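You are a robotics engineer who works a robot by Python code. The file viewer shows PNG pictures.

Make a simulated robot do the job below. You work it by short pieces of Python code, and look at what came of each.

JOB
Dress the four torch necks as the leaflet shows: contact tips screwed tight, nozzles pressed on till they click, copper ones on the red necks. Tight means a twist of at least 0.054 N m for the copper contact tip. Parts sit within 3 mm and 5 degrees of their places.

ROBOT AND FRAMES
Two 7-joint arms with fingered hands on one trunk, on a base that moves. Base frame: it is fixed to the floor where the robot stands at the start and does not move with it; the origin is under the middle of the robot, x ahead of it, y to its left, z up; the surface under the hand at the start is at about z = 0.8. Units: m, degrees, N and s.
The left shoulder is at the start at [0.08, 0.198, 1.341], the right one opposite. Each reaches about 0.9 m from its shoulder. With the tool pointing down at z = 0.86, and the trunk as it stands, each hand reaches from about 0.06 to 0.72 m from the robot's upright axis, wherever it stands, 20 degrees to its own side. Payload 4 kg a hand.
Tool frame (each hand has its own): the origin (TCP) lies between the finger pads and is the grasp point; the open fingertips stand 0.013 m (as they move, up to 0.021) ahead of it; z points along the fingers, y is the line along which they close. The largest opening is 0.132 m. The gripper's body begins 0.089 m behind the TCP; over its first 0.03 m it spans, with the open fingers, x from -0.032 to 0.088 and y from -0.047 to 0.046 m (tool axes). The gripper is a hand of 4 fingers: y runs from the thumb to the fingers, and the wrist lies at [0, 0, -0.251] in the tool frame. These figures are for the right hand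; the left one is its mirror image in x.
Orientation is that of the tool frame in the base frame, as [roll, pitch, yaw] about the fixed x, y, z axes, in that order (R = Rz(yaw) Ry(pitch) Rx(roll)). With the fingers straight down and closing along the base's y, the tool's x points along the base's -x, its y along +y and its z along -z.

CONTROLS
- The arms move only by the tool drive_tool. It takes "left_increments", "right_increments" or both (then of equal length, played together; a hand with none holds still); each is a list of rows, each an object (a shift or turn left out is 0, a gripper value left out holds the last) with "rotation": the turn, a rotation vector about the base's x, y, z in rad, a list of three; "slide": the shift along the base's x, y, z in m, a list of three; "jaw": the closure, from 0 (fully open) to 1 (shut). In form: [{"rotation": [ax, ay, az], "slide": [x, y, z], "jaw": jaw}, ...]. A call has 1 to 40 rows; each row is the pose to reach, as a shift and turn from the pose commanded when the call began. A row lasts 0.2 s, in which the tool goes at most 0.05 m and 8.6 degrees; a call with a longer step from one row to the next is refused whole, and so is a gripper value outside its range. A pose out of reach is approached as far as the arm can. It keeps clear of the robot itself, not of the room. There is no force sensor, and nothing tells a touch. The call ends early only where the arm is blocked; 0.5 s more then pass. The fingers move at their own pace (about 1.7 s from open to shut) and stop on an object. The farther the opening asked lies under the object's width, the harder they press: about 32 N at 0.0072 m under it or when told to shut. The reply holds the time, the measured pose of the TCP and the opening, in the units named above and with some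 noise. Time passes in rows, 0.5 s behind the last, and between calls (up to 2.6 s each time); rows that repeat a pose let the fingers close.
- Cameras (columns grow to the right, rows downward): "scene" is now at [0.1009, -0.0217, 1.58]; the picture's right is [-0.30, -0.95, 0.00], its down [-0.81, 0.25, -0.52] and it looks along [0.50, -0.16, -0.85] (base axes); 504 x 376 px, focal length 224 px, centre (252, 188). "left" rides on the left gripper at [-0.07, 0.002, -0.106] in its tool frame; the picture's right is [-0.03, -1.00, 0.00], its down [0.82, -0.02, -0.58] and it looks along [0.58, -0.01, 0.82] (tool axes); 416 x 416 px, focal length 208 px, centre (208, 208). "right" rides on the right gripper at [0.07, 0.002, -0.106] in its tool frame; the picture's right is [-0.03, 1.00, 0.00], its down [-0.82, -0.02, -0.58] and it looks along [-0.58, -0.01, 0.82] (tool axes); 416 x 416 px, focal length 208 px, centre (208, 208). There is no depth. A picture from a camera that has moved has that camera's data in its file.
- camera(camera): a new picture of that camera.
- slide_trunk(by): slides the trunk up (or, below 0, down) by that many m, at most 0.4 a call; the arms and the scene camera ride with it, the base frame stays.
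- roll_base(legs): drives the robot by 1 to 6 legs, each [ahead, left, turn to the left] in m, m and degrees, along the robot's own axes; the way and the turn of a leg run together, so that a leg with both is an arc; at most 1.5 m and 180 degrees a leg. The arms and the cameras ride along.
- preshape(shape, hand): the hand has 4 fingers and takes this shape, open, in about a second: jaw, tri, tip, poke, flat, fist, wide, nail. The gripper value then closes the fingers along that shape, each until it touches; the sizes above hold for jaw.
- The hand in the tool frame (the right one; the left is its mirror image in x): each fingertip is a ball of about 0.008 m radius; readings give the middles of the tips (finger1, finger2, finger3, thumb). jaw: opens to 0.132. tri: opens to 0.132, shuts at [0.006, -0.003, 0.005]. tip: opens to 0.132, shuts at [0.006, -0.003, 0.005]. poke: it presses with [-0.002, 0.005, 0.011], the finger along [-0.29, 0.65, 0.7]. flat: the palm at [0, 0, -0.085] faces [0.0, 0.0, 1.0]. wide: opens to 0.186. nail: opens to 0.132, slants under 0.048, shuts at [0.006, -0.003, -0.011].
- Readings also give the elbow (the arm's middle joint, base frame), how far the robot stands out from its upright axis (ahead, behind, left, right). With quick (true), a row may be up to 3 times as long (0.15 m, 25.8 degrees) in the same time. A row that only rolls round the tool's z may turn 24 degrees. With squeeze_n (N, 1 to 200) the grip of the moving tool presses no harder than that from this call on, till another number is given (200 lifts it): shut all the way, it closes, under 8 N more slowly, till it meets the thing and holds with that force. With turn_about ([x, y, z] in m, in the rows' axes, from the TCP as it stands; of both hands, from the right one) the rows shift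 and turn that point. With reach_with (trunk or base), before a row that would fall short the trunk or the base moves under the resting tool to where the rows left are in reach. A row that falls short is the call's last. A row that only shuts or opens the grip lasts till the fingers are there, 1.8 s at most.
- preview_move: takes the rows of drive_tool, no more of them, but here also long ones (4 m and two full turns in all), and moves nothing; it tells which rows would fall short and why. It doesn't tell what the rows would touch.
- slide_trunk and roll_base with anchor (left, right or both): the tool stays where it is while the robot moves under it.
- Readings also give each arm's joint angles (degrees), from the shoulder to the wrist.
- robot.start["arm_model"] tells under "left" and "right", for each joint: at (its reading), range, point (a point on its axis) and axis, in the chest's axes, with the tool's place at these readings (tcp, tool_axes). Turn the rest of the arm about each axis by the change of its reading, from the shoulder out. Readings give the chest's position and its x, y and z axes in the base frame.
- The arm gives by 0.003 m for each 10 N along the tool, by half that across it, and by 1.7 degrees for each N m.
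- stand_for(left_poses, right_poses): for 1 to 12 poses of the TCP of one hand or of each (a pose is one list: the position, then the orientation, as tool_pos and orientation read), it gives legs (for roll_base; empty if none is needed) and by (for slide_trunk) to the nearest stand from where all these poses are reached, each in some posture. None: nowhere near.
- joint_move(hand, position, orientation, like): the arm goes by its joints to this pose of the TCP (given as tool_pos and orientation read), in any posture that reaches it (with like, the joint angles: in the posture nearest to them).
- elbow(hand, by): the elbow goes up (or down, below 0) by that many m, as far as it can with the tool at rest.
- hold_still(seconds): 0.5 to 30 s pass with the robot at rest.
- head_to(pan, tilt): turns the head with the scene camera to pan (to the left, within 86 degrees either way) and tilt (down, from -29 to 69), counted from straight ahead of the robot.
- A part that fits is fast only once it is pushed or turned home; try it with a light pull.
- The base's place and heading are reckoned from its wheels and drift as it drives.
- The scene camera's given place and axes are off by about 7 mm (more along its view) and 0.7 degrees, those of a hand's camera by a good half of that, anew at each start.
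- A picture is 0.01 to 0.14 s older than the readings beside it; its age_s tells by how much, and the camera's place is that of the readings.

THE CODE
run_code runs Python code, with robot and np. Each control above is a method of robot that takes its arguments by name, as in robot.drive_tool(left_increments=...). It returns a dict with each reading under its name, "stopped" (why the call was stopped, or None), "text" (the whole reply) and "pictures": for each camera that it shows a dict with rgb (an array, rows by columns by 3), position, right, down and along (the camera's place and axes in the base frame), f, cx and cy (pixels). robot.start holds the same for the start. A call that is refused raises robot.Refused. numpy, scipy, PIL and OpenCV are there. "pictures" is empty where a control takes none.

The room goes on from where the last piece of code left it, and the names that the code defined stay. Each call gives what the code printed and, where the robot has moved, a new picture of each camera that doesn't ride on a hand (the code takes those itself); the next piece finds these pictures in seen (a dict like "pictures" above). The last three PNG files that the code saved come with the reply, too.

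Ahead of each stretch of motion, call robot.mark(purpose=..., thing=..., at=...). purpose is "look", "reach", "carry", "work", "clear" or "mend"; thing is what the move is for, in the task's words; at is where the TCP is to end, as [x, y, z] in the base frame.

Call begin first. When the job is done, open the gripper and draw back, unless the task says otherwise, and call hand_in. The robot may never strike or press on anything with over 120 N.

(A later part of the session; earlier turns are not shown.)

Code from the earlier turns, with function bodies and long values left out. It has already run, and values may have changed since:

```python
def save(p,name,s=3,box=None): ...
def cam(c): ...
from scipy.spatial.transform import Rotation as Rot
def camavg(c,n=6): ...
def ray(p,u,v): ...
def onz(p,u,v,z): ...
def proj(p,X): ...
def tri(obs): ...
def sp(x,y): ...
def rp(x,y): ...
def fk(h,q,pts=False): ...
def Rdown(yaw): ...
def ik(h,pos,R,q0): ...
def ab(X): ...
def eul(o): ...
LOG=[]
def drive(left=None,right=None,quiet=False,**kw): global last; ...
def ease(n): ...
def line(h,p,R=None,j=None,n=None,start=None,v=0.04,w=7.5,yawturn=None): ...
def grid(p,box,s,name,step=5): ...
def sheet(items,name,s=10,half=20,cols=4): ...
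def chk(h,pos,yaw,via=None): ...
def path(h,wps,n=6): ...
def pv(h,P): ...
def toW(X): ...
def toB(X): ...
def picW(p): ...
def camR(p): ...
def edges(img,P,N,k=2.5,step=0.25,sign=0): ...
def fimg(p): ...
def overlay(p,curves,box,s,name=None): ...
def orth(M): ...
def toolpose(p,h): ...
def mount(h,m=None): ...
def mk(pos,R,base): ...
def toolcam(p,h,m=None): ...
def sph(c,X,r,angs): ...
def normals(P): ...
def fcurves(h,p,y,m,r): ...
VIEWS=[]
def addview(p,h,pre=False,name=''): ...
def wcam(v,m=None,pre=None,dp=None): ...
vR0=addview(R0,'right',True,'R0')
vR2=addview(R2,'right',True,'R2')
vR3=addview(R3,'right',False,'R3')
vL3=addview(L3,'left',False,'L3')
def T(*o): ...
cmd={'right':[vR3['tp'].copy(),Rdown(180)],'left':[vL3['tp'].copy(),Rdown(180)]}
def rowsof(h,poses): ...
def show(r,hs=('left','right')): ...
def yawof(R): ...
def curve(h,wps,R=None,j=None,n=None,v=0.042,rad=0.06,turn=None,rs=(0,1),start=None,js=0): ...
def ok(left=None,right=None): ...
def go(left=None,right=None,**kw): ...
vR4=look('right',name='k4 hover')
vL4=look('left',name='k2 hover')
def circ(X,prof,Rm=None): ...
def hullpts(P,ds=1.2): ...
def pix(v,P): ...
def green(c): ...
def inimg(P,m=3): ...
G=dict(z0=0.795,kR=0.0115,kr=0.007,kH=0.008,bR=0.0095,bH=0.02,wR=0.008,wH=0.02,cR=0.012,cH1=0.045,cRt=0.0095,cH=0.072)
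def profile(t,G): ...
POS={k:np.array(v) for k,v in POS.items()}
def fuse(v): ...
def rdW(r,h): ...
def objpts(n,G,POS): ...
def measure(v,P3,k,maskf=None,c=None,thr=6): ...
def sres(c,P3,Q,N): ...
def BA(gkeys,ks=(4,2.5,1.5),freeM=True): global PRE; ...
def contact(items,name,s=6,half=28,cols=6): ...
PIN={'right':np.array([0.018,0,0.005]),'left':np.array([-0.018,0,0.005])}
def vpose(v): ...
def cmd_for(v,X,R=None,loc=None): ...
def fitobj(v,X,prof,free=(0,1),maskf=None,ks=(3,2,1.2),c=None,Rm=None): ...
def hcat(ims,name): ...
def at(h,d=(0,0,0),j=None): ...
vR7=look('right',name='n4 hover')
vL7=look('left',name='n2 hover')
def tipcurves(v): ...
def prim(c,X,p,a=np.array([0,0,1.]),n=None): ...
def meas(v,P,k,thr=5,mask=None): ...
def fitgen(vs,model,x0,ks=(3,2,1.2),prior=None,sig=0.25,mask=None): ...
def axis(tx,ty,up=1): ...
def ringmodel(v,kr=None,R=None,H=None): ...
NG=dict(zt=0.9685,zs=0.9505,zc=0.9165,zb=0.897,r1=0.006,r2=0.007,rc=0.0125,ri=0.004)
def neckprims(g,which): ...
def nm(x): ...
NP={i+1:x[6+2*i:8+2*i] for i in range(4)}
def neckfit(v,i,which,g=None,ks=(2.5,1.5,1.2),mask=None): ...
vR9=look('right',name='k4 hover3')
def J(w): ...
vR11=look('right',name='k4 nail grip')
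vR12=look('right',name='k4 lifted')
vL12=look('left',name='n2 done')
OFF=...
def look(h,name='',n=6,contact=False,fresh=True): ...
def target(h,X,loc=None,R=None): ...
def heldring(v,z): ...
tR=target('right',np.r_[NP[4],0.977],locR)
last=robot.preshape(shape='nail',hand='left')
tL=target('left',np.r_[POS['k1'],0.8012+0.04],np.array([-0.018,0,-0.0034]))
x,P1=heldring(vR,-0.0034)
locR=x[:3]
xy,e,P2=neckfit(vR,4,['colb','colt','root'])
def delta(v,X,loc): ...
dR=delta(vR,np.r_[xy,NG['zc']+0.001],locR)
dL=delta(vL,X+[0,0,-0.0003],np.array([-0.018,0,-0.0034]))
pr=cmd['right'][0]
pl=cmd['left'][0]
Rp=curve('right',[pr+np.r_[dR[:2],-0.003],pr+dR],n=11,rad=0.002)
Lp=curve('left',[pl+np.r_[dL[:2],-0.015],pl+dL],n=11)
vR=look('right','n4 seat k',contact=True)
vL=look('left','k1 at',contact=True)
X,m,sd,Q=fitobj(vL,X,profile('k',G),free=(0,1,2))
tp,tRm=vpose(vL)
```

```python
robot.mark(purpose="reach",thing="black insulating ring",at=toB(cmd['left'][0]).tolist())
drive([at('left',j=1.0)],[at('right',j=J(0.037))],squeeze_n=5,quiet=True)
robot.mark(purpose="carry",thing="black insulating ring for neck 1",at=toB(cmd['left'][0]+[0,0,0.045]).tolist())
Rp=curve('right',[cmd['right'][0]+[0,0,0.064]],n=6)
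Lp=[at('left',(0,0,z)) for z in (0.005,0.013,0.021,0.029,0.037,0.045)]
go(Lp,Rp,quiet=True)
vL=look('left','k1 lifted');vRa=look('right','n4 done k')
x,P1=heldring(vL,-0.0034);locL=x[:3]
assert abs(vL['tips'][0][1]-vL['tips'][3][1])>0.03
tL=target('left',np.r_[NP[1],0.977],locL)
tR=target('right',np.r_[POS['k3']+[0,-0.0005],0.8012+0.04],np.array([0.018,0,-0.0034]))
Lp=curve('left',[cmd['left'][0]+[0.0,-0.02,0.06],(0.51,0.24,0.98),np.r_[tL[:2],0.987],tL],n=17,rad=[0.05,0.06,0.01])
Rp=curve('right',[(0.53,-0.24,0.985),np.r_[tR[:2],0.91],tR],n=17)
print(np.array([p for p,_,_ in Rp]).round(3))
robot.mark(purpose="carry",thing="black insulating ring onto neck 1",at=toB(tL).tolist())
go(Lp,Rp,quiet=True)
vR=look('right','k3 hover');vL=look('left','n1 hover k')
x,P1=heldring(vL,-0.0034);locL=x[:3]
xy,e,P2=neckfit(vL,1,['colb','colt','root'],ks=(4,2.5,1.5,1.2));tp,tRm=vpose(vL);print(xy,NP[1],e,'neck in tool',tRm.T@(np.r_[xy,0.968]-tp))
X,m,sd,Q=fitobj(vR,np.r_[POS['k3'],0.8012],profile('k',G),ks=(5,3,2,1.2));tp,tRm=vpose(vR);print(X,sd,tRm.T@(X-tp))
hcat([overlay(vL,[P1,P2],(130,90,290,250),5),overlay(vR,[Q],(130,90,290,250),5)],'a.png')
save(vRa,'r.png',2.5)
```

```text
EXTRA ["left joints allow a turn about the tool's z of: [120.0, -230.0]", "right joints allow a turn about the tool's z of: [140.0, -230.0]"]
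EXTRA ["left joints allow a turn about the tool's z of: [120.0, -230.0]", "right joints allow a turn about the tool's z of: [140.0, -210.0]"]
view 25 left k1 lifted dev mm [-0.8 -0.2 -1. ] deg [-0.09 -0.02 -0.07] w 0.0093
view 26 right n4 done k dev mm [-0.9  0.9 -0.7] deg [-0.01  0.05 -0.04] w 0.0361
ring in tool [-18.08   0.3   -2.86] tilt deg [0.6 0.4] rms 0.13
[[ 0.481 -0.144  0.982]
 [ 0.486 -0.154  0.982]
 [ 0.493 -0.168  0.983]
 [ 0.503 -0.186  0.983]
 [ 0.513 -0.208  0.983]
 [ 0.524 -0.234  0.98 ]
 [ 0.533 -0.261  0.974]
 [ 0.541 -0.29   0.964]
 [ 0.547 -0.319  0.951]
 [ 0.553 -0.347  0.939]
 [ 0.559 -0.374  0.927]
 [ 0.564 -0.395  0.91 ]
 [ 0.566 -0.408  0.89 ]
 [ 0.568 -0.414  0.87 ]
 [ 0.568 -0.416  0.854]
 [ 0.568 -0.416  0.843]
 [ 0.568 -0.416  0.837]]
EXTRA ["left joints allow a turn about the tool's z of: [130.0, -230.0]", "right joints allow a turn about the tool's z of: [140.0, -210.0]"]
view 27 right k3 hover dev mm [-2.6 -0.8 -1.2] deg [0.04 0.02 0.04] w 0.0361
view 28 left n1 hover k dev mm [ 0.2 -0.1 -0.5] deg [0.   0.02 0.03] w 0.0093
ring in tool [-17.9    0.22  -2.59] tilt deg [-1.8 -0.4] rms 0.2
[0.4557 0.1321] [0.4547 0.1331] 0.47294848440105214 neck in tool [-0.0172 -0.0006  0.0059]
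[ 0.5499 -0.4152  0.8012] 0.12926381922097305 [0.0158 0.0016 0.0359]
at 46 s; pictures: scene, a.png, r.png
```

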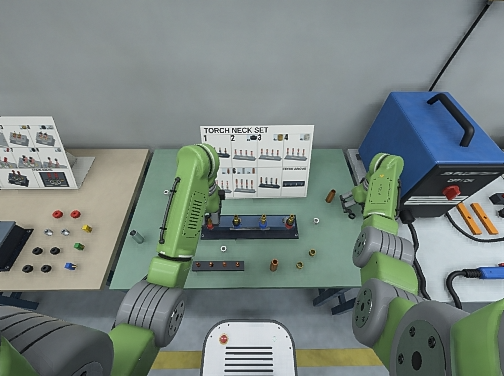

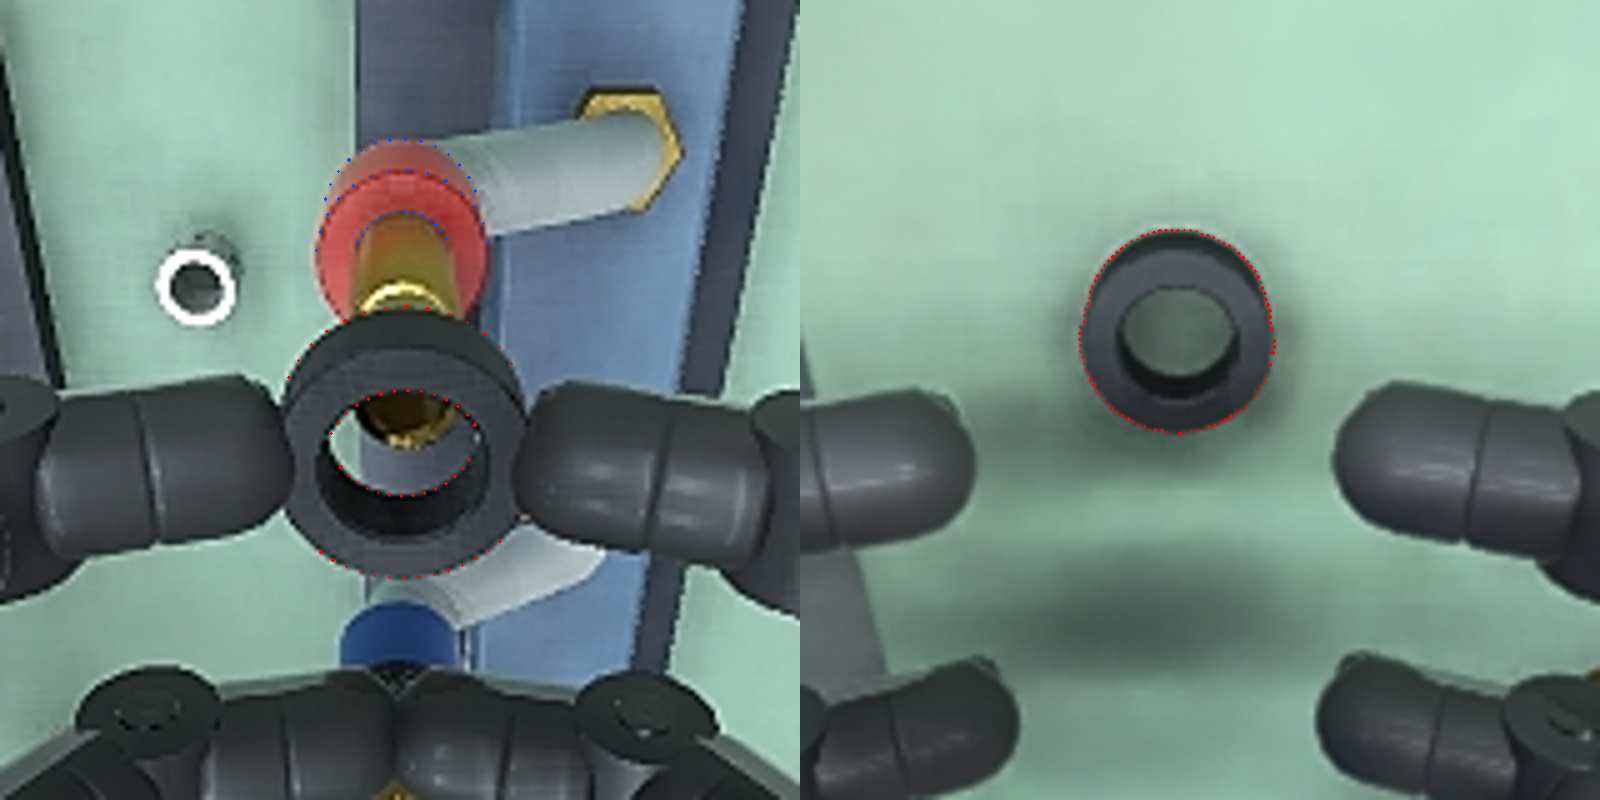

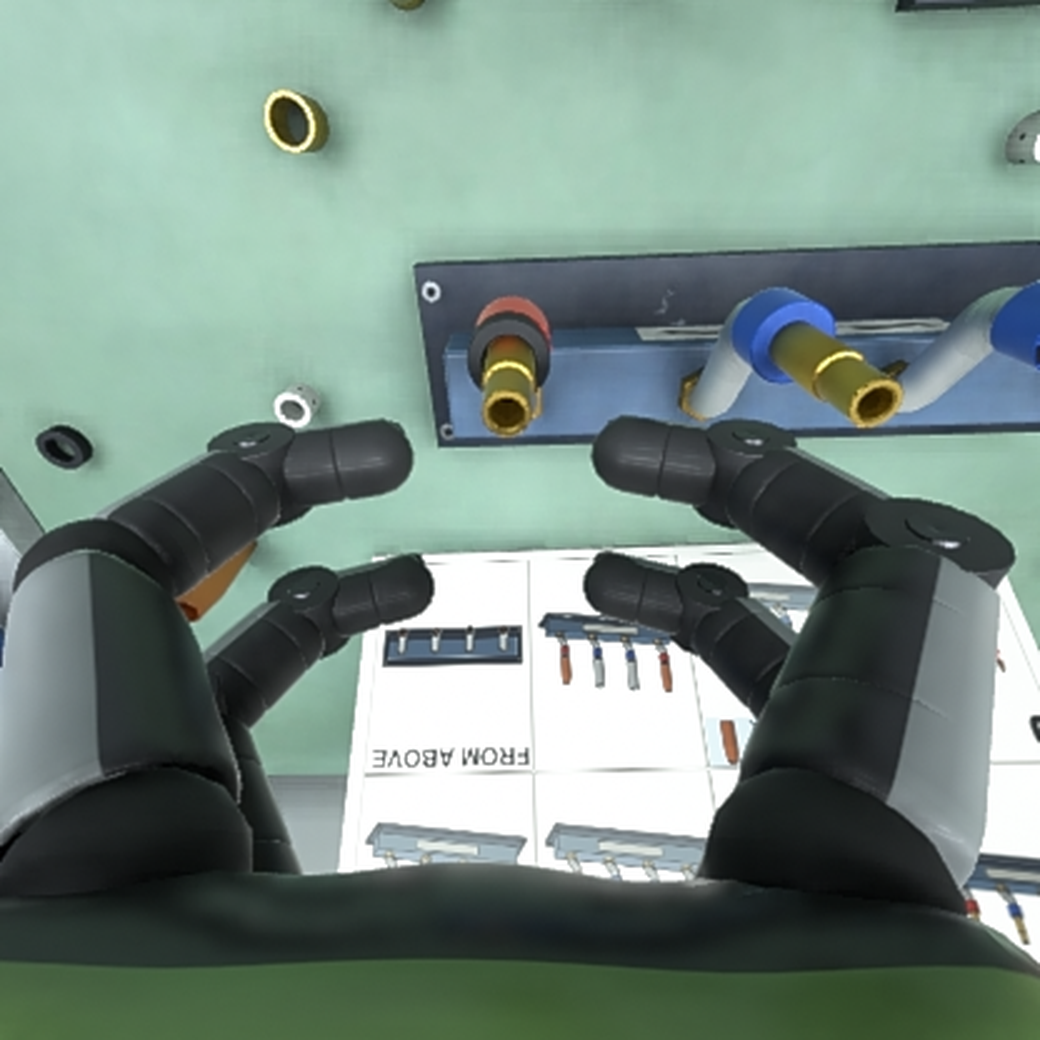

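```python
_drive=drive
def drive(left=None,right=None,quiet=True,**kw):
    global last
    P={'left':left,'right':right};P={h:list(v) for h,v in P.items() if v}
    n=max(len(v) for v in P.values())
    for h in P:
        while len(P[h])<n: P[h].append((P[h][-1][0],P[h][-1][1],None))
    r=robot.drive_tool(**{h+'_increments':rowsof(h,v) for h,v in P.items()},**kw)
    for h,v in P.items(): cmd[h]=[np.array(v[-1][0],float),v[-1][1]]
    last=r;LOG.append((r,{h:(cmd[h][0].copy(),cmd[h][1].copy()) for h in cmd}))
    if not quiet: show(r,list(P))
    else: print('t',r['t'],'chest',toW(r['chest position']),{h:r[h+'_joint angles'] for h in P})
    extra=[l for l in r['text'].split('\n') if not any(l.startswith(k) for k in ('t:','left_','right_','trunk travel','robot x','stands out','chest','head pan','left joints allow','right joints allow'))]
    if extra or r['stopped']:
        print('EXTRA',extra,r['stopped']);raise RuntimeError('move did not end as planned')
    return r
NP[1]=xy
dL=delta(vL,np.r_[xy,NG['zc']+0.001],locL);dR=delta(vR,X,np.array([0.018,0,-0.0034]))-[0.0007,0,0];print(dL,dR)
pr=cmd['right'][0];pl=cmd['left'][0]
Lp=curve('left',[pl+np.r_[dL[:2],-0.003],pl+dL],n=11,rad=0.002)
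Rp=curve('right',[pr+np.r_[dR[:2],-0.015],pr+dR+[0,0,-0.0003]],n=11)
robot.mark(purpose="carry",thing="black insulating ring onto neck 1",at=toB(pl+dL).tolist())
go(Lp,Rp)
vL=look('left','n1 seat k',contact=True);vR=look('right','k3 at',contact=True)
X,m,sd,Q=fitobj(vR,X,profile('k',G),free=(0,1,2));tp,tRm=vpose(vR);print(X,sd,tRm.T@(X-tp))
hcat([grid(v,(130,90,290,270),5,None) for v in (vL,vR)],'a.png')
```

```text
[ 0.0008 -0.0007 -0.0554] [ 0.0014  0.0017 -0.0393]
t 48.9 chest [ 0.0053 -0.0046  1.3595] {'left': [-12.0, -20.9, 63.4, 67.0, 125.2, 141.2, -43.0], 'right': [23.9, 29.9, 16.5, 36.8, 149.2, 100.0, 35.3]}
view 29 left n1 seat k dev mm [-0.4  0.   0. ] deg [-0.02 -0.01 -0.  ] w 0.0093
view 30 right k3 at dev mm [ 0.2 -0.3  1.4] deg [0.06 0.06 0.03] w 0.0361
[ 0.5495 -0.4149  0.802 ] 0.16617514063161642 [ 0.0193  0.0001 -0.0024]
at 49 s; pictures: scene, a.png
```

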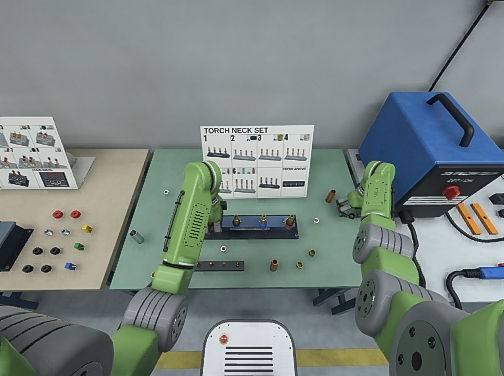

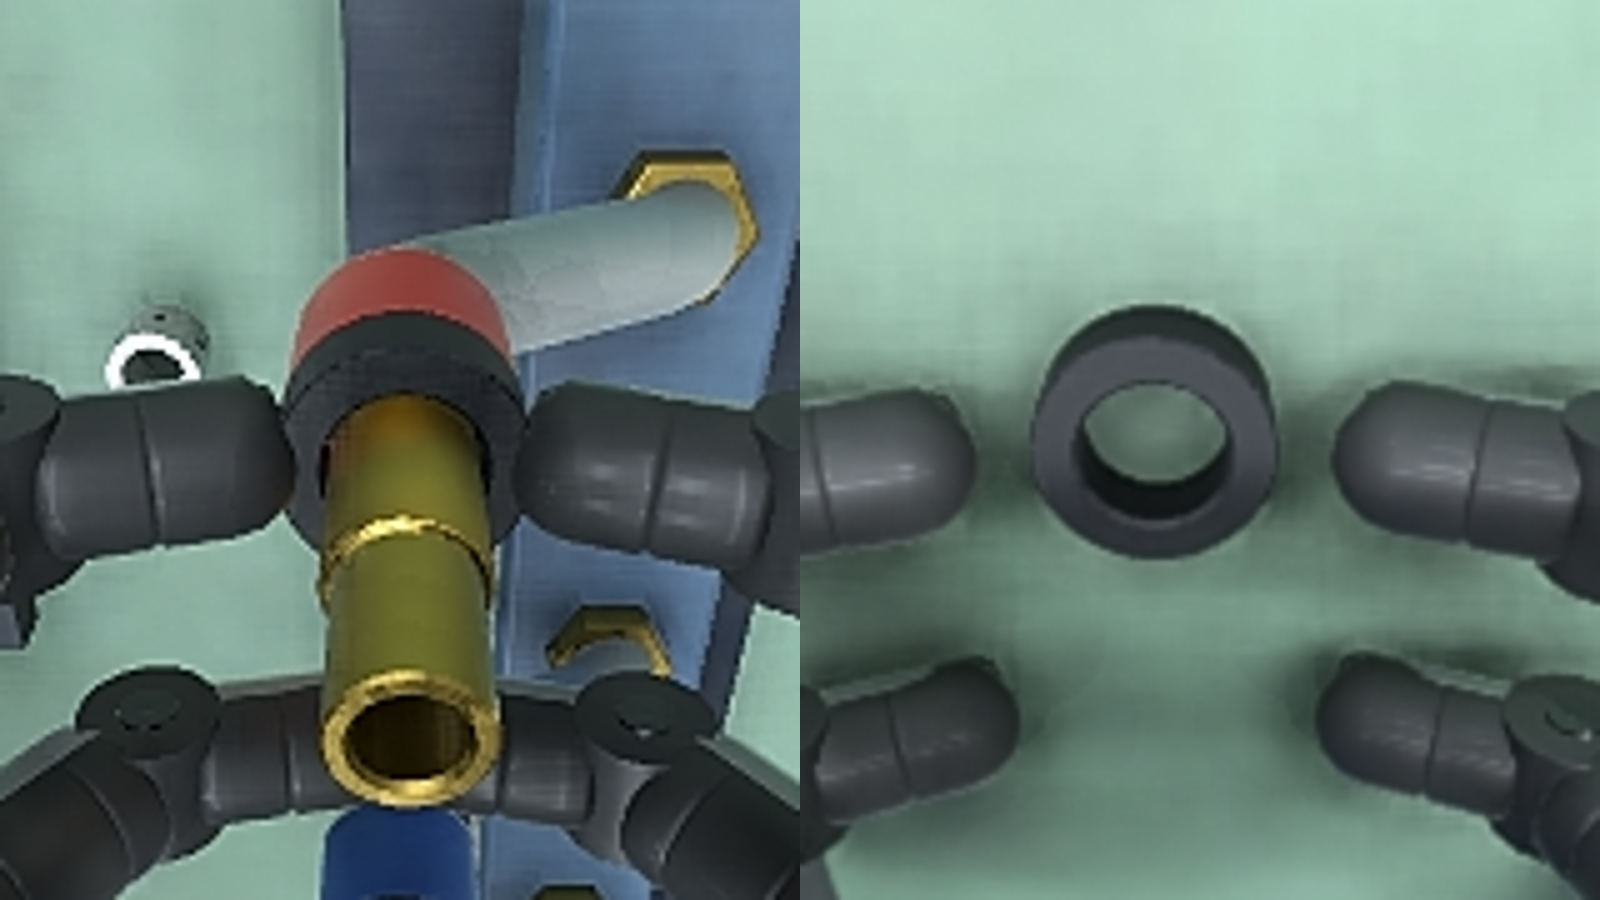

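```python
robot.mark(purpose="reach",thing="black insulating ring",at=toB(cmd['right'][0]).tolist())
d=(-0.001,0,0)
drive([at('left'),at('left',j=J(0.036))],[at('right',d),at('right',d,j=1.0)],squeeze_n=5)
robot.mark(purpose="carry",thing="black insulating ring for neck 3",at=toB(cmd['right'][0]+[0,0,0.045]).tolist())
Lp=curve('left',[cmd['left'][0]+[0,0,0.064]],n=6)
Rp=[at('right',(0,0,z)) for z in (0.005,0.013,0.021,0.029,0.037,0.045)]
go(Lp,Rp)
vR=look('right','k3 lifted');vLa=look('left','n1 done k')
x,P1=heldring(vR,-0.003);locR=x[:3];print(vR['tips'])
G['z0']=0.8012
def tubeprims(R,r,H,v=None,bottom=True,gap=0):
    out=[('arc',R,H,100,260),('arc',r,H,-80,80),('arc',r,H,100,260)]
    if bottom: out.append(('arc',R,0,-60,60))
    return out
def V(name): return [v for v in VIEWS if v['name']==name][-1]
BOBS=[(vR0,'b2'),(vR2,'b2'),(vR2,'b3'),(vR3,'b1'),(vR3,'b2'),(vR3,'b3'),(vR4,'b1'),(vR9,'b1'),(vR7,'b3'),(vRa,'b3')]
WOBS=[(vR0,'w3'),(vR3,'w4'),(vL3,'w3'),(vL4,'w1'),(vR7,'w4'),(vL7,'w3'),(V('n1 hover k'),'w3'),(vRa,'w4'),(vLa,'w3')]
CAMS={id(v):wcam(v) for v in VIEWS};ims=[]
for OB,x0 in ((BOBS,[0.0098,0.0078,0.020]),(WOBS,[0.009,0.0063,0.018])):
    ns=sorted({n for v,n in OB})
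    def m(x): return [(v,prim(CAMS[id(v)],np.r_[x[3+2*ns.index(n):5+2*ns.index(n)],G['z0']],p)) for v,n in OB for p in tubeprims(*x[:3])]
    x,sd,e,E=fitgen(None,m,np.r_[x0,np.concatenate([POS[n] for n in ns])],ks=(1.5,1.2,1.0))
    print(ns,x*1000,e)
    cs=m(x)
    for i,(v,n) in enumerate(OB): ims.append((v,[np.concatenate([P[::2] for _,P in cs[4*i:4*i+4]])]))
    for i,n in enumerate(ns): POS[n]=x[3+2*i:5+2*i]
contact(ims,'a.png',s=5,half=28,cols=5)
save(vLa,'l.png',2.5)
```

```text
t 50.6 chest [ 0.0054 -0.0045  1.3595] {'left': [-11.9, -20.9, 63.4, 67.0, 125.2, 141.2, -43.1], 'right': [23.8, 29.8, 16.5, 36.9, 149.2, 100.0, 35.4]}
t 52.4 chest [ 0.0058 -0.0038  1.3619] {'left': [-11.9, -25.5, 80.6, 59.0, 117.2, 151.2, -51.1], 'right': [23.8, 25.3, 22.9, 43.2, 143.8, 111.4, 29.9]}
view 31 right k3 lifted dev mm [-1.6  0.1  0.5] deg [-0.03 -0.06  0.04] w 0.0094
view 32 left n1 done k dev mm [0.2 0.5 0.1] deg [ 0.03 -0.02 -0.04] w 0.0358
ring in tool [19.53  0.94 -2.64] tilt deg [-0.5  0.1] rms 0.2
[[ 0.0176  0.0183 -0.011 ]
 [-0.018   0.0062 -0.0108]
 [-0.0176 -0.0064 -0.0114]
 [ 0.0176 -0.018  -0.0112]]
['b1', 'b2', 'b3'] [   9.5653    8.0483   19.854   412.3636 -420.2164  348.9154 -178.224   394.0531 -229.0234] 0.42986884743681514
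['w1', 'w3', 'w4'] [   9.6588    6.5533   16.6004  648.0258  352.8712  406.0471   90.9922  521.5781 -264.3436] 0.38691663803341764
at 52 s; pictures: scene, a.png, l.png
```

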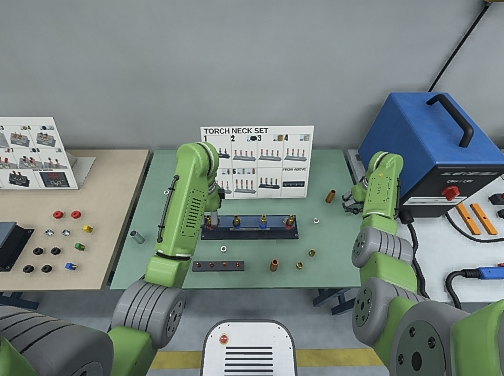

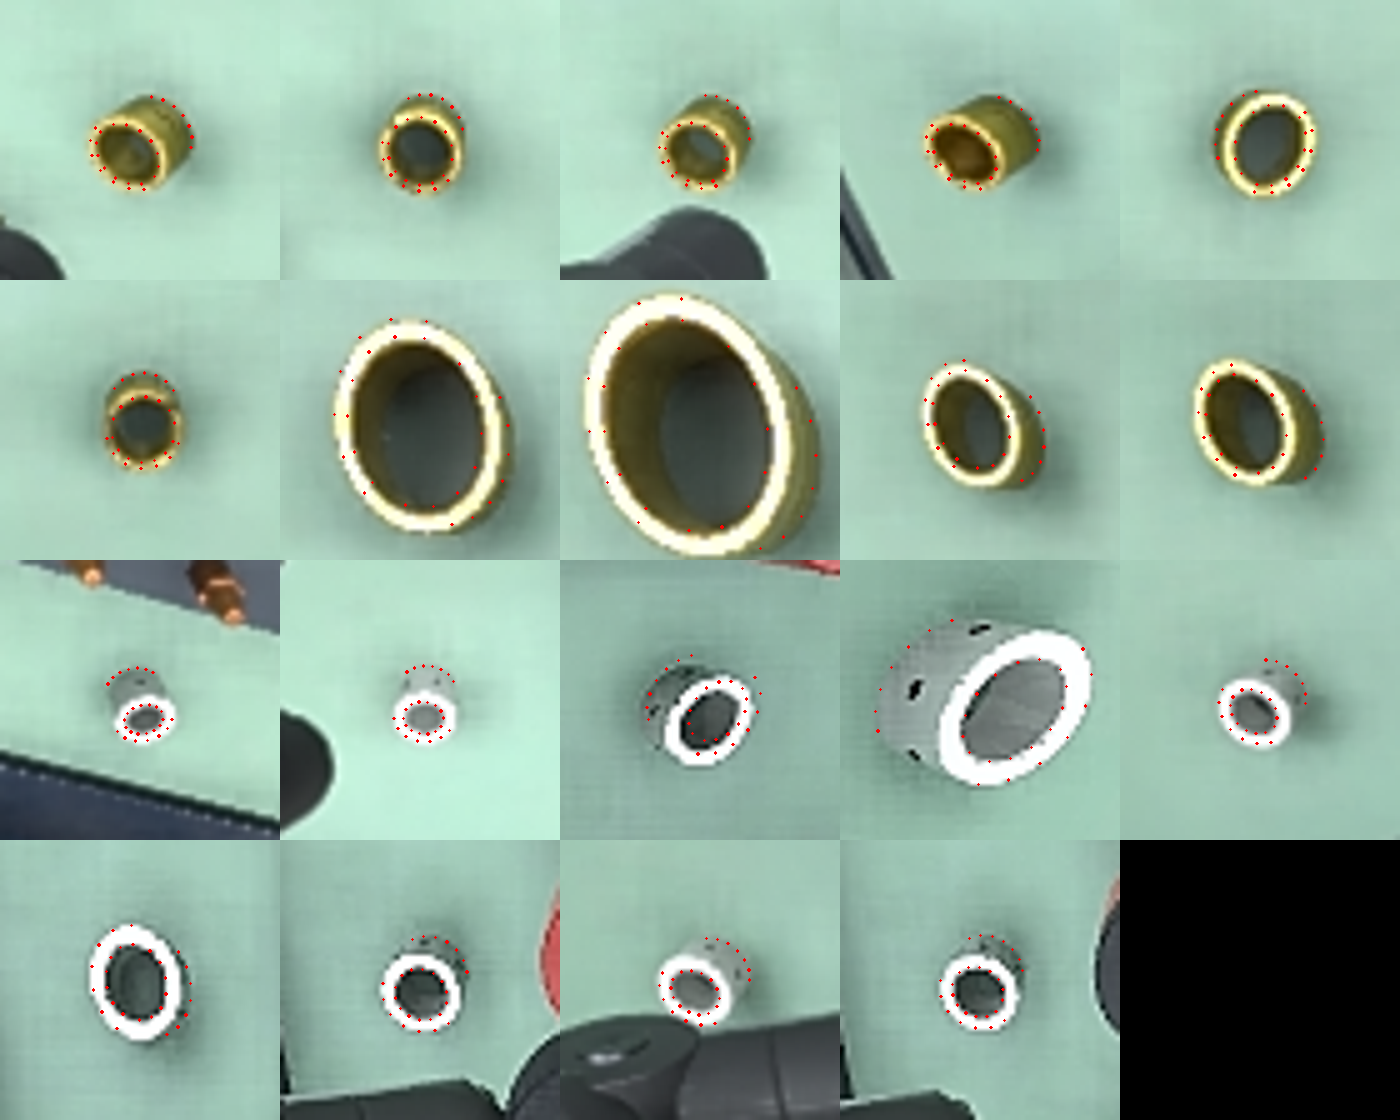

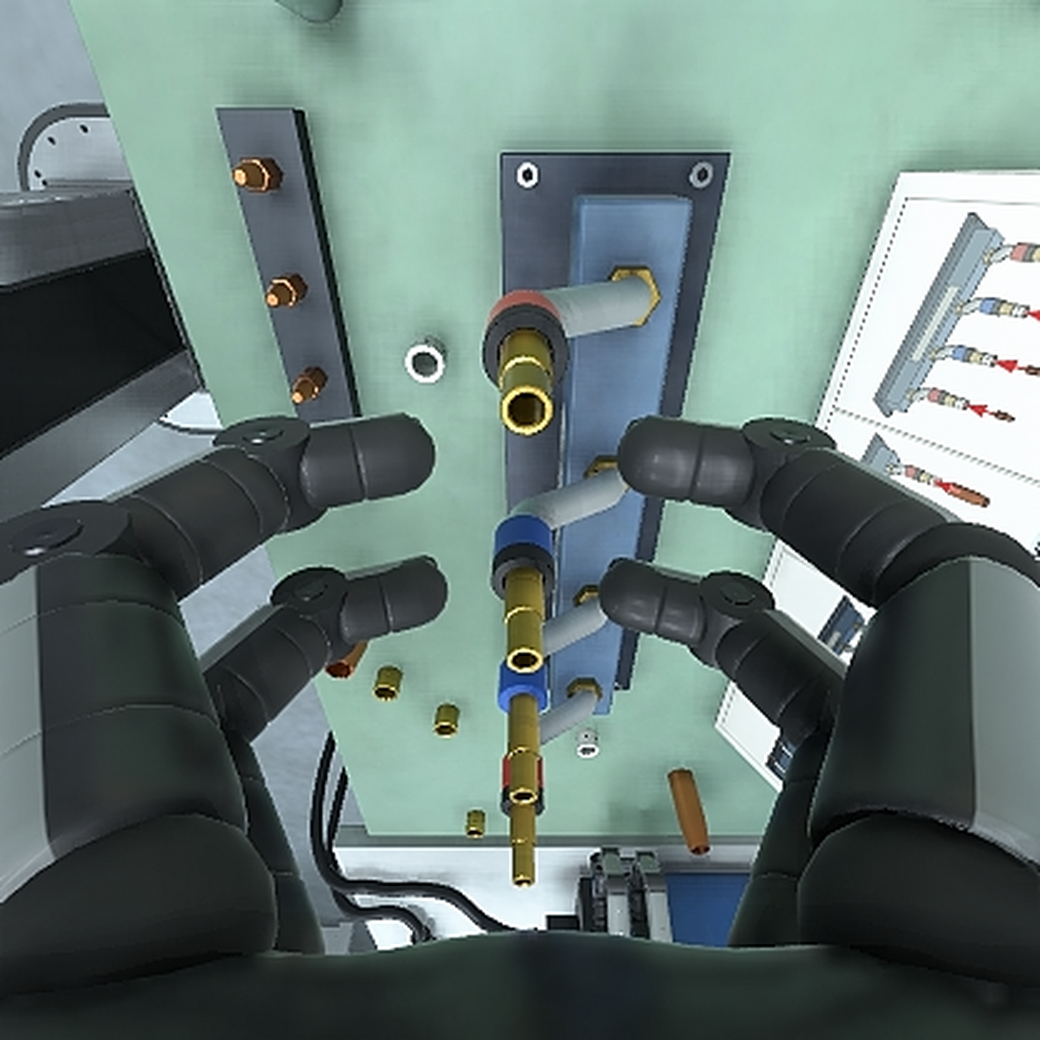

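```python
def curve(h,wps,R=None,j=None,n=None,v=0.046,rad=0.06,turn=None,rs=(0,1),start=None,js=0,soft=True):
    p0,R0_=start if start else cmd[h]
    W=[np.array(p0,float)]+[np.array(w,float) for w in wps]
    pts=[W[0]]
    for i in range(1,len(W)-1):
        a,b,c=W[i-1],W[i],W[i+1];la,lc=np.linalg.norm(b-a),np.linalg.norm(c-b)
        rr=rad[i-1] if isinstance(rad,(list,tuple)) else rad
        s=b+(a-b)/la*min(rr,la*(0.5 if i>1 else 0.95));e=b+(c-b)/lc*min(rr,lc*(0.5 if i<len(W)-2 else 0.95))
        for t in np.linspace(0,1,12): pts.append((1-t)**2*s+2*t*(1-t)*b+t*t*e)
    pts.append(W[-1]);pts=np.array(pts)
    L=np.r_[0,np.cumsum(np.linalg.norm(np.diff(pts,axis=0),axis=1))]
    if R is None: R=R0_
    rv=Rot.from_matrix(R@R0_.T).as_rotvec() if turn is None else np.array([0,0,np.radians(turn)])
    if n is None: n=int(max(2,np.ceil(1.75*L[-1]/v),np.ceil(1.5*np.degrees(np.linalg.norm(rv))/8.3/(rs[1]-rs[0]))))
    t=np.arange(1,n+1)/n
    S=0.06*t+0.94*(6*t**2-8*t**3+3*t**4) if soft else 0.15*t+0.85*(1-np.cos(np.pi*t))/2
    out=[]
    for ti,s in zip(t,S):
        p=np.array([np.interp(s*L[-1],L,pts[:,k]) for k in range(3)]) if L[-1]>0 else pts[0]
        u=np.clip((ti-rs[0])/(rs[1]-rs[0]),0,1);u=0.15*u+0.85*(1-np.cos(np.pi*u))/2
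        out.append((p,Rot.from_rotvec(rv*u).as_matrix()@R0_,j if ti>=js else None))
    return out
NPIN={'right':np.array([0.018,0,-0.011]),'left':np.array([-0.018,0,-0.011])}
POS['b4']=np.array([0.316,0.320])
tR=target('right',np.r_[NP[3],0.977],locR)
tL=target('left',np.r_[POS['b4'],0.8012+0.05],NPIN['left'])
Rp=curve('right',[cmd['right'][0]+[-0.005,0.02,0.06],(0.52,-0.25,0.985),np.r_[tR[:2],0.987],tR],n=21,rad=[0.05,0.06,0.01])
for via in ([(0.43,0.22,0.985),np.r_[tL[:2],0.92]],[(0.47,0.24,0.975),(0.42,0.305,0.92),np.r_[tL[:2],0.90]],[(0.50,0.24,0.975),(0.48,0.305,0.91),np.r_[tL[:2],0.90]]):
    Lp=curve('left',via+[tL],n=21,j=J(0.032))
    g=ok(Lp,Rp);print(via,g)
    if g: break
print(np.array([p for p,_,_ in Lp]).round(3))
```

```text
left hand would fall short: row 8 (row 8: the arm would meet the robot's body; short by 0.026 m and 0.0 degrees; another posture of the arm reaches the last pose; with reach_with the robot looks for a place from which the rows are in reach)
left fingertips at the last pose, as now bent (base frame): [[0.496, 0.232, 0.851], [0.485, 0.198, 0.851], [0.534, 0.181, 0.851], [0.546, 0.215, 0.851]]
right fingertips at the last pose, as now bent (base frame): [[0.542, -0.154, 0.985], [0.572, -0.178, 0.985], [0.568, -0.189, 0.985], [0.53, -0.189, 0.985]]
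[(0.43, 0.22, 0.985), array([0.3165, 0.3028, 0.92  ])] False
[(0.47, 0.24, 0.975), (0.42, 0.305, 0.92), array([0.3165, 0.3028, 0.9   ])] True
[[0.457 0.12  0.982]
 [0.458 0.133 0.982]
 [0.46  0.152 0.98 ]
 [0.463 0.175 0.979]
 [0.465 0.201 0.977]
 [0.463 0.229 0.97 ]
 [0.455 0.255 0.959]
 [0.442 0.276 0.944]
 [0.423 0.292 0.93 ]
 [0.4   0.301 0.919]
 [0.376 0.304 0.912]
 [0.354 0.304 0.906]
 [0.337 0.303 0.896]
 [0.326 0.303 0.883]
 [0.32  0.303 0.871]
 [0.318 0.303 0.86 ]
 [0.317 0.303 0.852]
 [0.317 0.303 0.847]
 [0.317 0.303 0.843]
 [0.316 0.303 0.841]
 [0.316 0.303 0.84 ]]
at 52 s; pictures: scene
```

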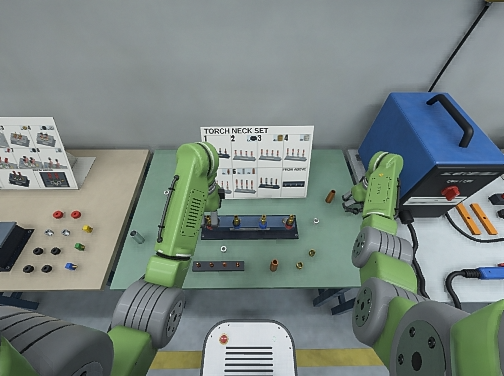

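```python
robot.mark(purpose="carry",thing="black insulating ring onto neck 3",at=toB(tR).tolist())
go(Lp,Rp)
vR=look('right','n3 hover k');vL=look('left','b4 hover')
x,P1=heldring(vR,-0.003);locR=x[:3]
xy,e,P2=neckfit(vR,3,['colb','colt','root'],ks=(4,2.5,1.5,1.2));tp,tRm=vpose(vR);print(xy,NP[3],e,'neck in tool',tRm.T@(np.r_[xy,0.968]-tp))
hcat([overlay(vR,[P1,P2],(130,90,290,250),5),grid(vL,(130,70,290,230),5,None)],'a.png')
save(vR,'r.png',2.5)
```

```text
t 58.1 chest [ 0.0042 -0.0019  1.3607] {'left': [24.7, -38.8, 45.5, 94.6, 135.1, 126.8, -69.8], 'right': [-21.1, -12.0, 71.4, 53.2, 119.9, 147.9, 51.0]}
view 33 right n3 hover k dev mm [0.5 0.9 0.8] deg [-0.04  0.04  0.03] w 0.0094
view 34 left b4 hover dev mm [ 1.1 -0.1  0.6] deg [-0.07  0.02 -0.03] w 0.0313
ring in tool [19.26  0.91 -2.28] tilt deg [ 1.6 -0. ] rms 0.18
[ 0.4587 -0.0477] [ 0.4592 -0.0477] 0.34577069814583067 neck in tool [0.0203 0.0004 0.0068]
at 58 s; pictures: scene, a.png, r.png
```

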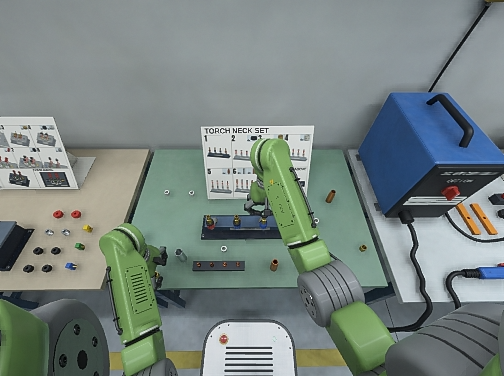

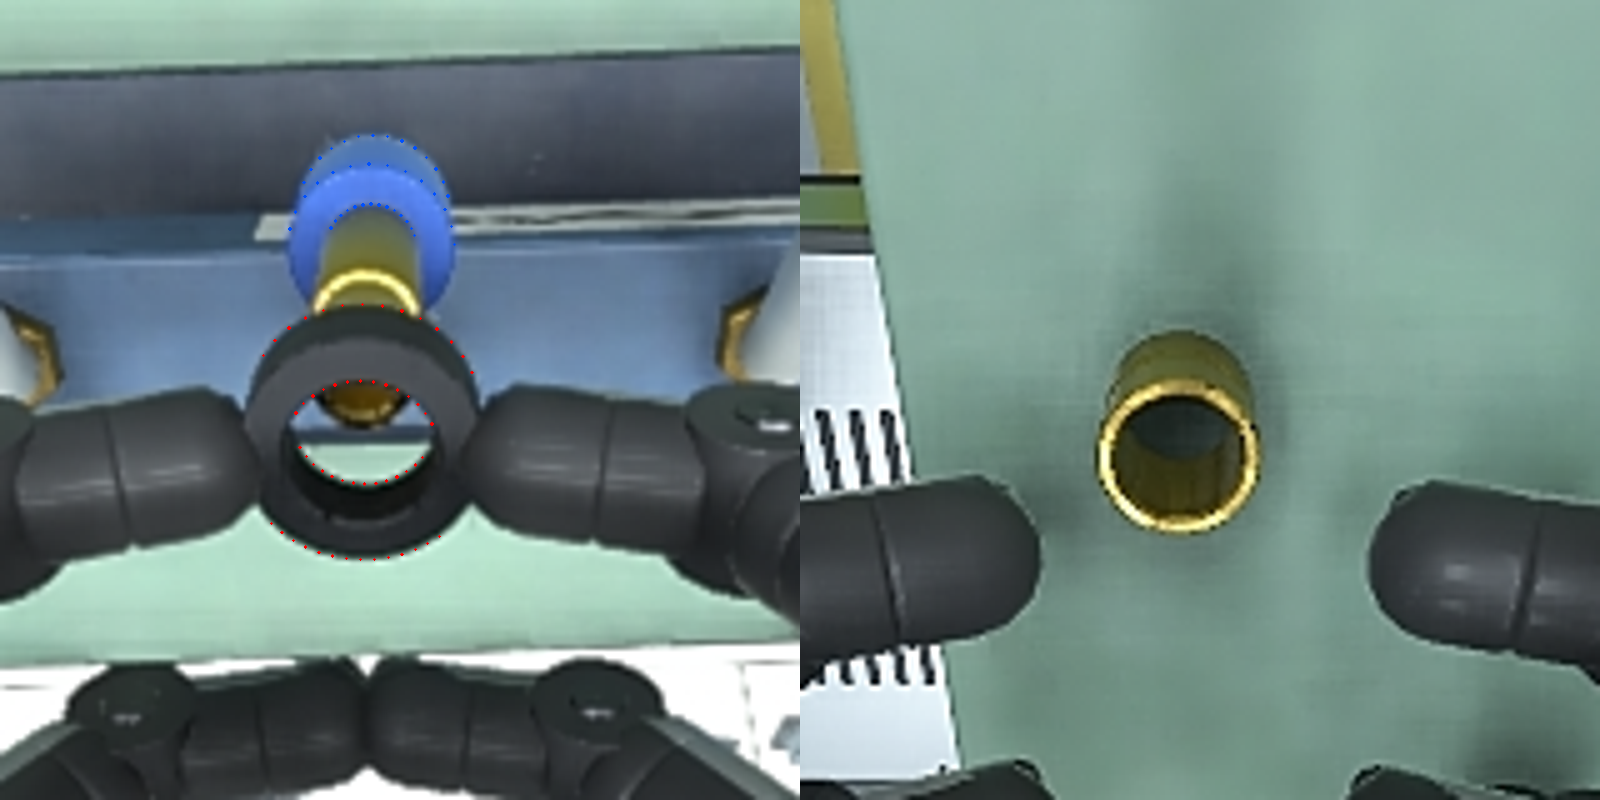

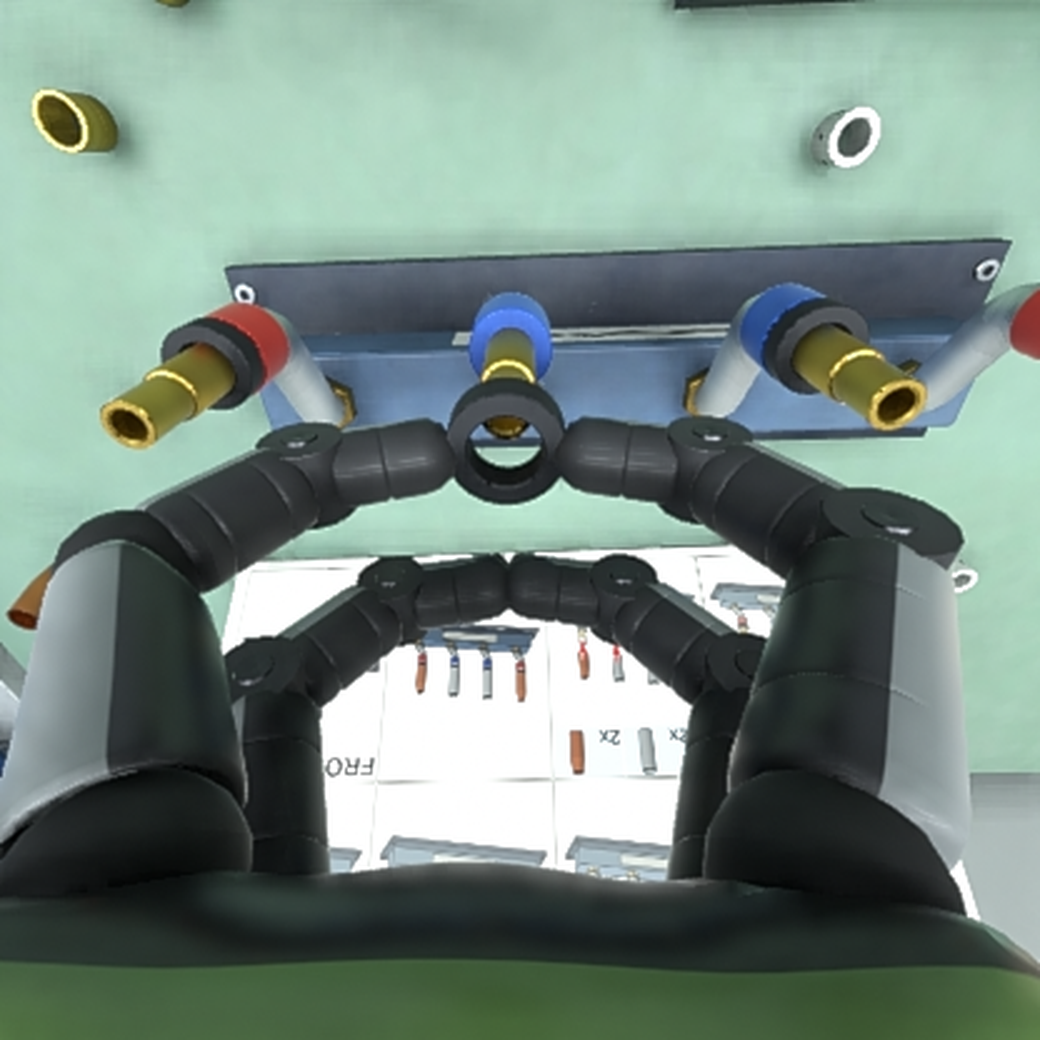

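```python
DIM={'b':[0.0098,0.008,0.021],'w':[0.0094,0.0067,0.0175]}
def tubefit(v,n,guess=None,free_z=False,ks=(4,2.5,1.5,1.0),dims=None):
    c=wcam(v);D=dims or DIM[n[0]]
    def m(x): return [(v,prim(c,[x[0],x[1],x[2]],p)) for p in tubeprims(x[3],x[4],x[5])]
    x0=np.r_[POS[n] if guess is None else guess,G['z0'],D]
    best=None
    x,sd,e,E=fitgen(None,m,x0,ks=ks,prior=lambda x:np.r_[(x[2]-G['z0'])/0.0002,(x[3:5]-D[:2])/0.0001,(x[5]-D[2])/0.0003])
    tp,tRm=vpose(v);print(n,(x*1000).round(1),'rms',round(e,2),'in tool',(tRm.T@(x[:3]-tp)*1000).round(1))
    return x,np.concatenate([P for _,P in m(x)])
g=onz(wcam(vL),130+(1179-800)/5,70+457/5,0.8012+0.021);print(g)
xb,P=tubefit(vL,'b4',g[:2],ks=(1.5,1.2,1));overlay(vL,[P],(170,120,240,190),10,'b.png')
dR=delta(vR,np.r_[xy,NG['zc']+0.001],locR);dL=delta(vL,xb[:3]+[0,0,0.0125],NPIN['left']);print(dL,dR)
pr=cmd['right'][0];pl=cmd['left'][0]
Rp=curve('right',[pr+np.r_[dR[:2],-0.003],pr+dR],n=11,rad=0.002,soft=False)
Lp=curve('left',[pl+np.r_[dL[:2],-0.012],pl+dL],n=11)
robot.mark(purpose="carry",thing="black insulating ring onto neck 3",at=toB(pr+dR).tolist())
go(Lp,Rp)
vR=look('right','n3 seat k',contact=True);vL=look('left','b4 at')
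xb,P=tubefit(vL,'b4',xb[:2],ks=(2,1.2,1))
hcat([grid(vR,(130,90,290,270),5,None),overlay(vL,[P],(130,90,290,270),5)],'a.png')
```

```text
[0.3138 0.3189 0.8222]
b4 [313.8 318.3 801.2   9.6   8.4  20.7] rms 0.21 in tool [-16.4   2.7  39.4]
[-0.0029 -0.0016 -0.0379] [-0.0011 -0.0005 -0.0561]
t 60.8 chest [ 0.0041 -0.002   1.3607] {'left': [24.8, -36.2, 39.3, 92.6, 140.3, 117.9, -64.7], 'right': [-20.9, -10.2, 59.1, 58.8, 127.9, 137.5, 58.8]}
view 35 right n3 seat k dev mm [ 0.1 -0.9 -0.2] deg [0.01 0.09 0.07] w 0.0094
view 36 left b4 at dev mm [-0.1  0.6  0.6] deg [-0.08  0.    0.02] w 0.0313
b4 [313.5 318.6 801.2   9.6   8.4  20.3] rms 0.24 in tool [-17.9  -0.3   1.5]
at 61 s; pictures: scene, b.png, a.png
```

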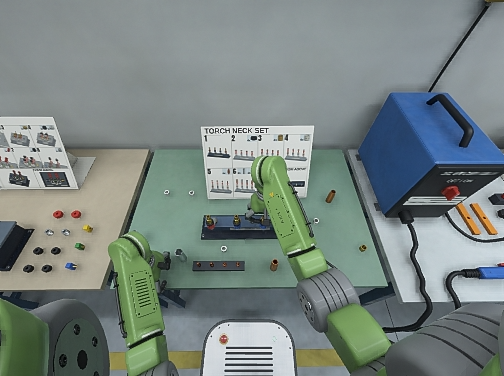

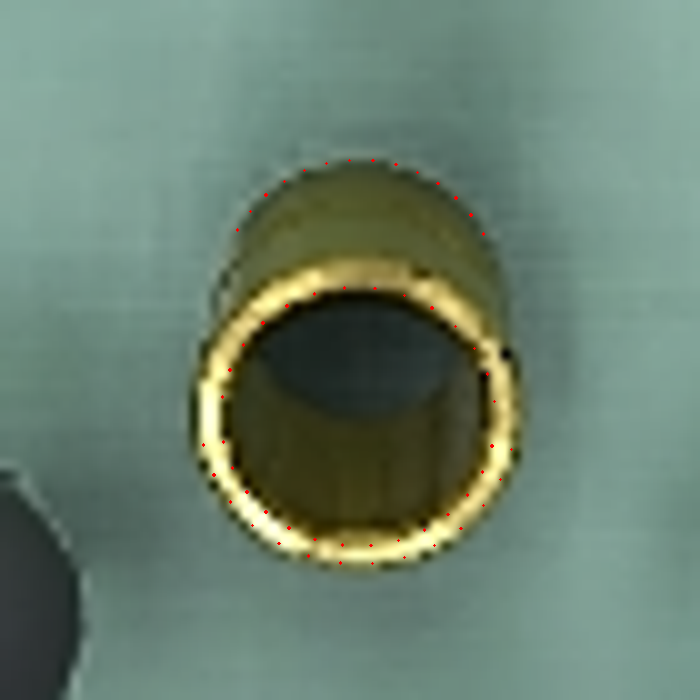

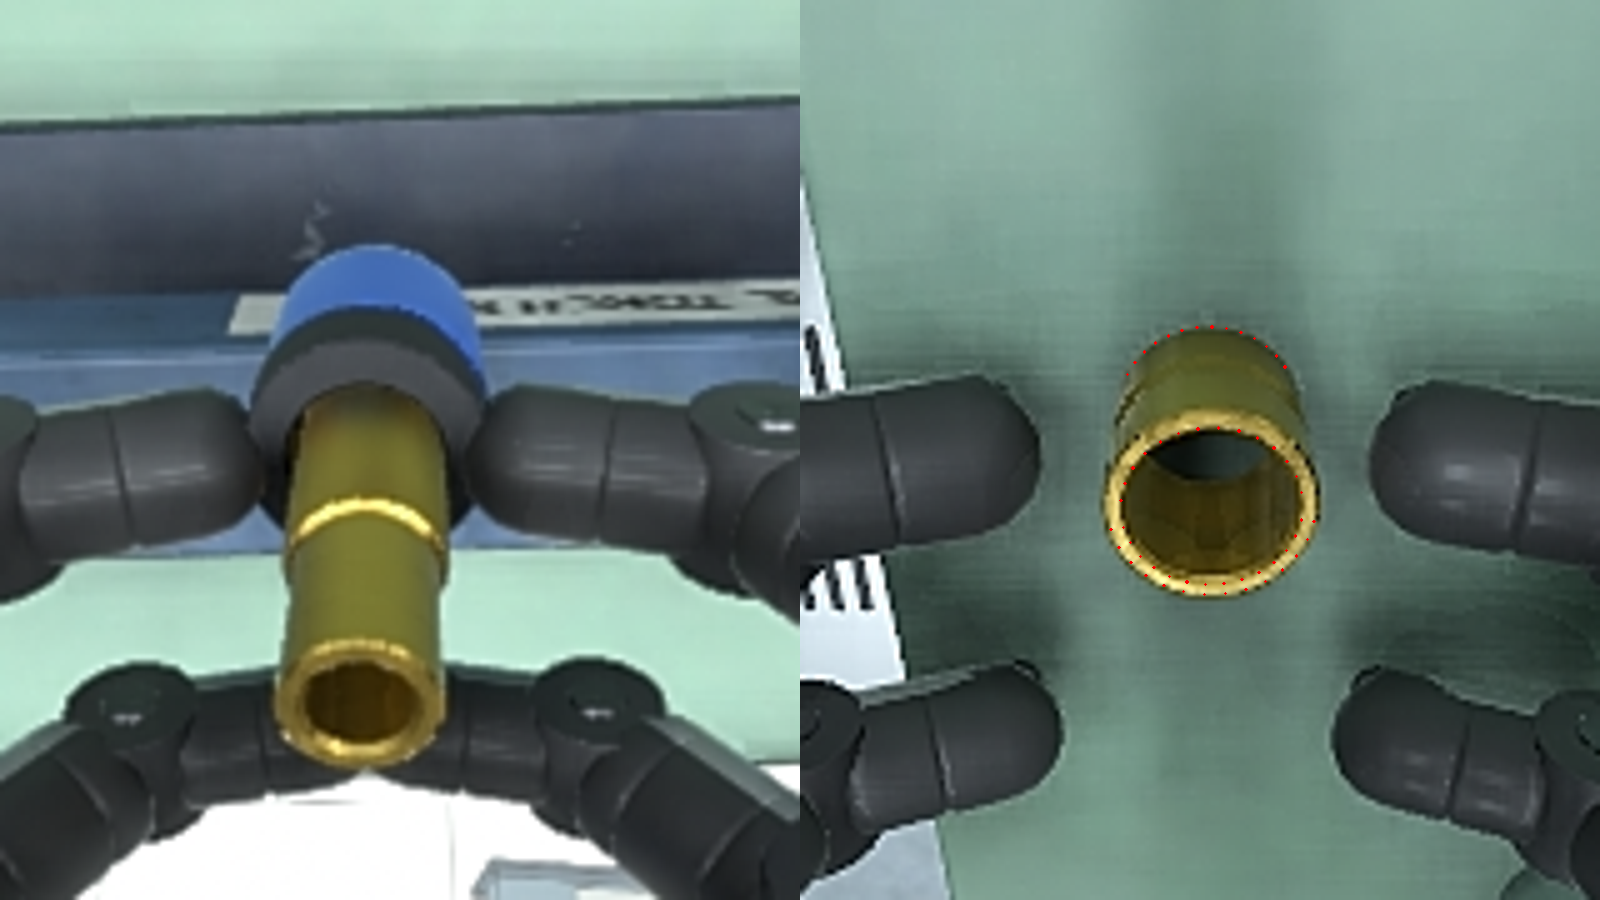

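```python
vb_at=vL
robot.mark(purpose="reach",thing="brass sleeve",at=toB(cmd['left'][0]).tolist())
drive([at('left',j=1.0)],[at('right',j=J(0.036))],squeeze_n=5)
robot.mark(purpose="carry",thing="brass sleeve for neck 1",at=toB(cmd['left'][0]+[0,0,0.045]).tolist())
Rp=curve('right',[cmd['right'][0]+[0,0,0.064]],n=6,soft=False)
Lp=[at('left',(0,0,z)) for z in (0.005,0.013,0.021,0.029,0.037,0.045)]
go(Lp,Rp)
vL=look('left','b4 lifted');vRb=look('right','n3 done k');print(vL['tips'])
def prim(c,X,p,a=np.array([0,0,1.]),n=None):
    X=np.asarray(X,float);d=c['position']-X;d=d-a*(d@a);L=np.linalg.norm(d);e1=d/L;e2=np.cross(a,e1)
    if p[0]=='arc':
        ph=np.radians(np.linspace(p[3],p[4],n or max(6,int(abs(p[4]-p[3])/10))));P=X+a*p[2]+p[1]*(np.cos(ph)[:,None]*e1+np.sin(ph)[:,None]*e2)
    else:
        ph=p[4]*np.arccos(min(1,p[1]/L));z=np.linspace(p[2],p[3],n or 8)[::p[4]]
        P=X+z[:,None]*a+p[1]*(np.cos(ph)*e1+np.sin(ph)*e2)
    return proj(c,P)
c=toolcam(vL,'left');a=np.array([0,0,-1.])
for p in (('arc',0.01,0,-60,60),('side',0.01,0,0.02,1),('side',0.01,0,0.02,-1)):
    P=prim(c,[-0.018,0,0],p,a);print(((P-proj(c,np.array([-0.018,0,0 if p[0]=='arc' else -0.01])))*normals(P)).sum(1).mean())
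hcat([overlay(v,tipcurves(v),(160,130,260,230),8) for v in (vb_at,vL)],'a.png')
```

```text
t 62.3 chest [ 0.0042 -0.0019  1.3607] {'left': [24.8, -36.2, 39.3, 92.6, 140.3, 117.9, -64.7], 'right': [-20.9, -10.2, 59.0, 58.8, 127.9, 137.4, 58.8]}
t 64.0 chest [ 0.0044 -0.0019  1.3607] {'left': [24.6, -39.7, 46.4, 95.5, 134.3, 128.1, -70.5], 'right': [-21.1, -12.4, 72.7, 53.4, 117.9, 150.4, 49.0]}
view 37 left b4 lifted dev mm [ 0.6  0.  -1.5] deg [-0.08  0.04 -0.01] w 0.0078
view 38 right n3 done k dev mm [-1.  -0.3  1.3] deg [-0.01  0.05 -0.05] w 0.0361
[[-0.0183  0.0149 -0.0105]
 [ 0.0172  0.0059 -0.0121]
 [ 0.0182 -0.0068 -0.011 ]
 [-0.0175 -0.0154 -0.0102]]
-18.41378890644455
-20.387947778671588
-20.488028307716203
at 64 s; pictures: scene, a.png
```

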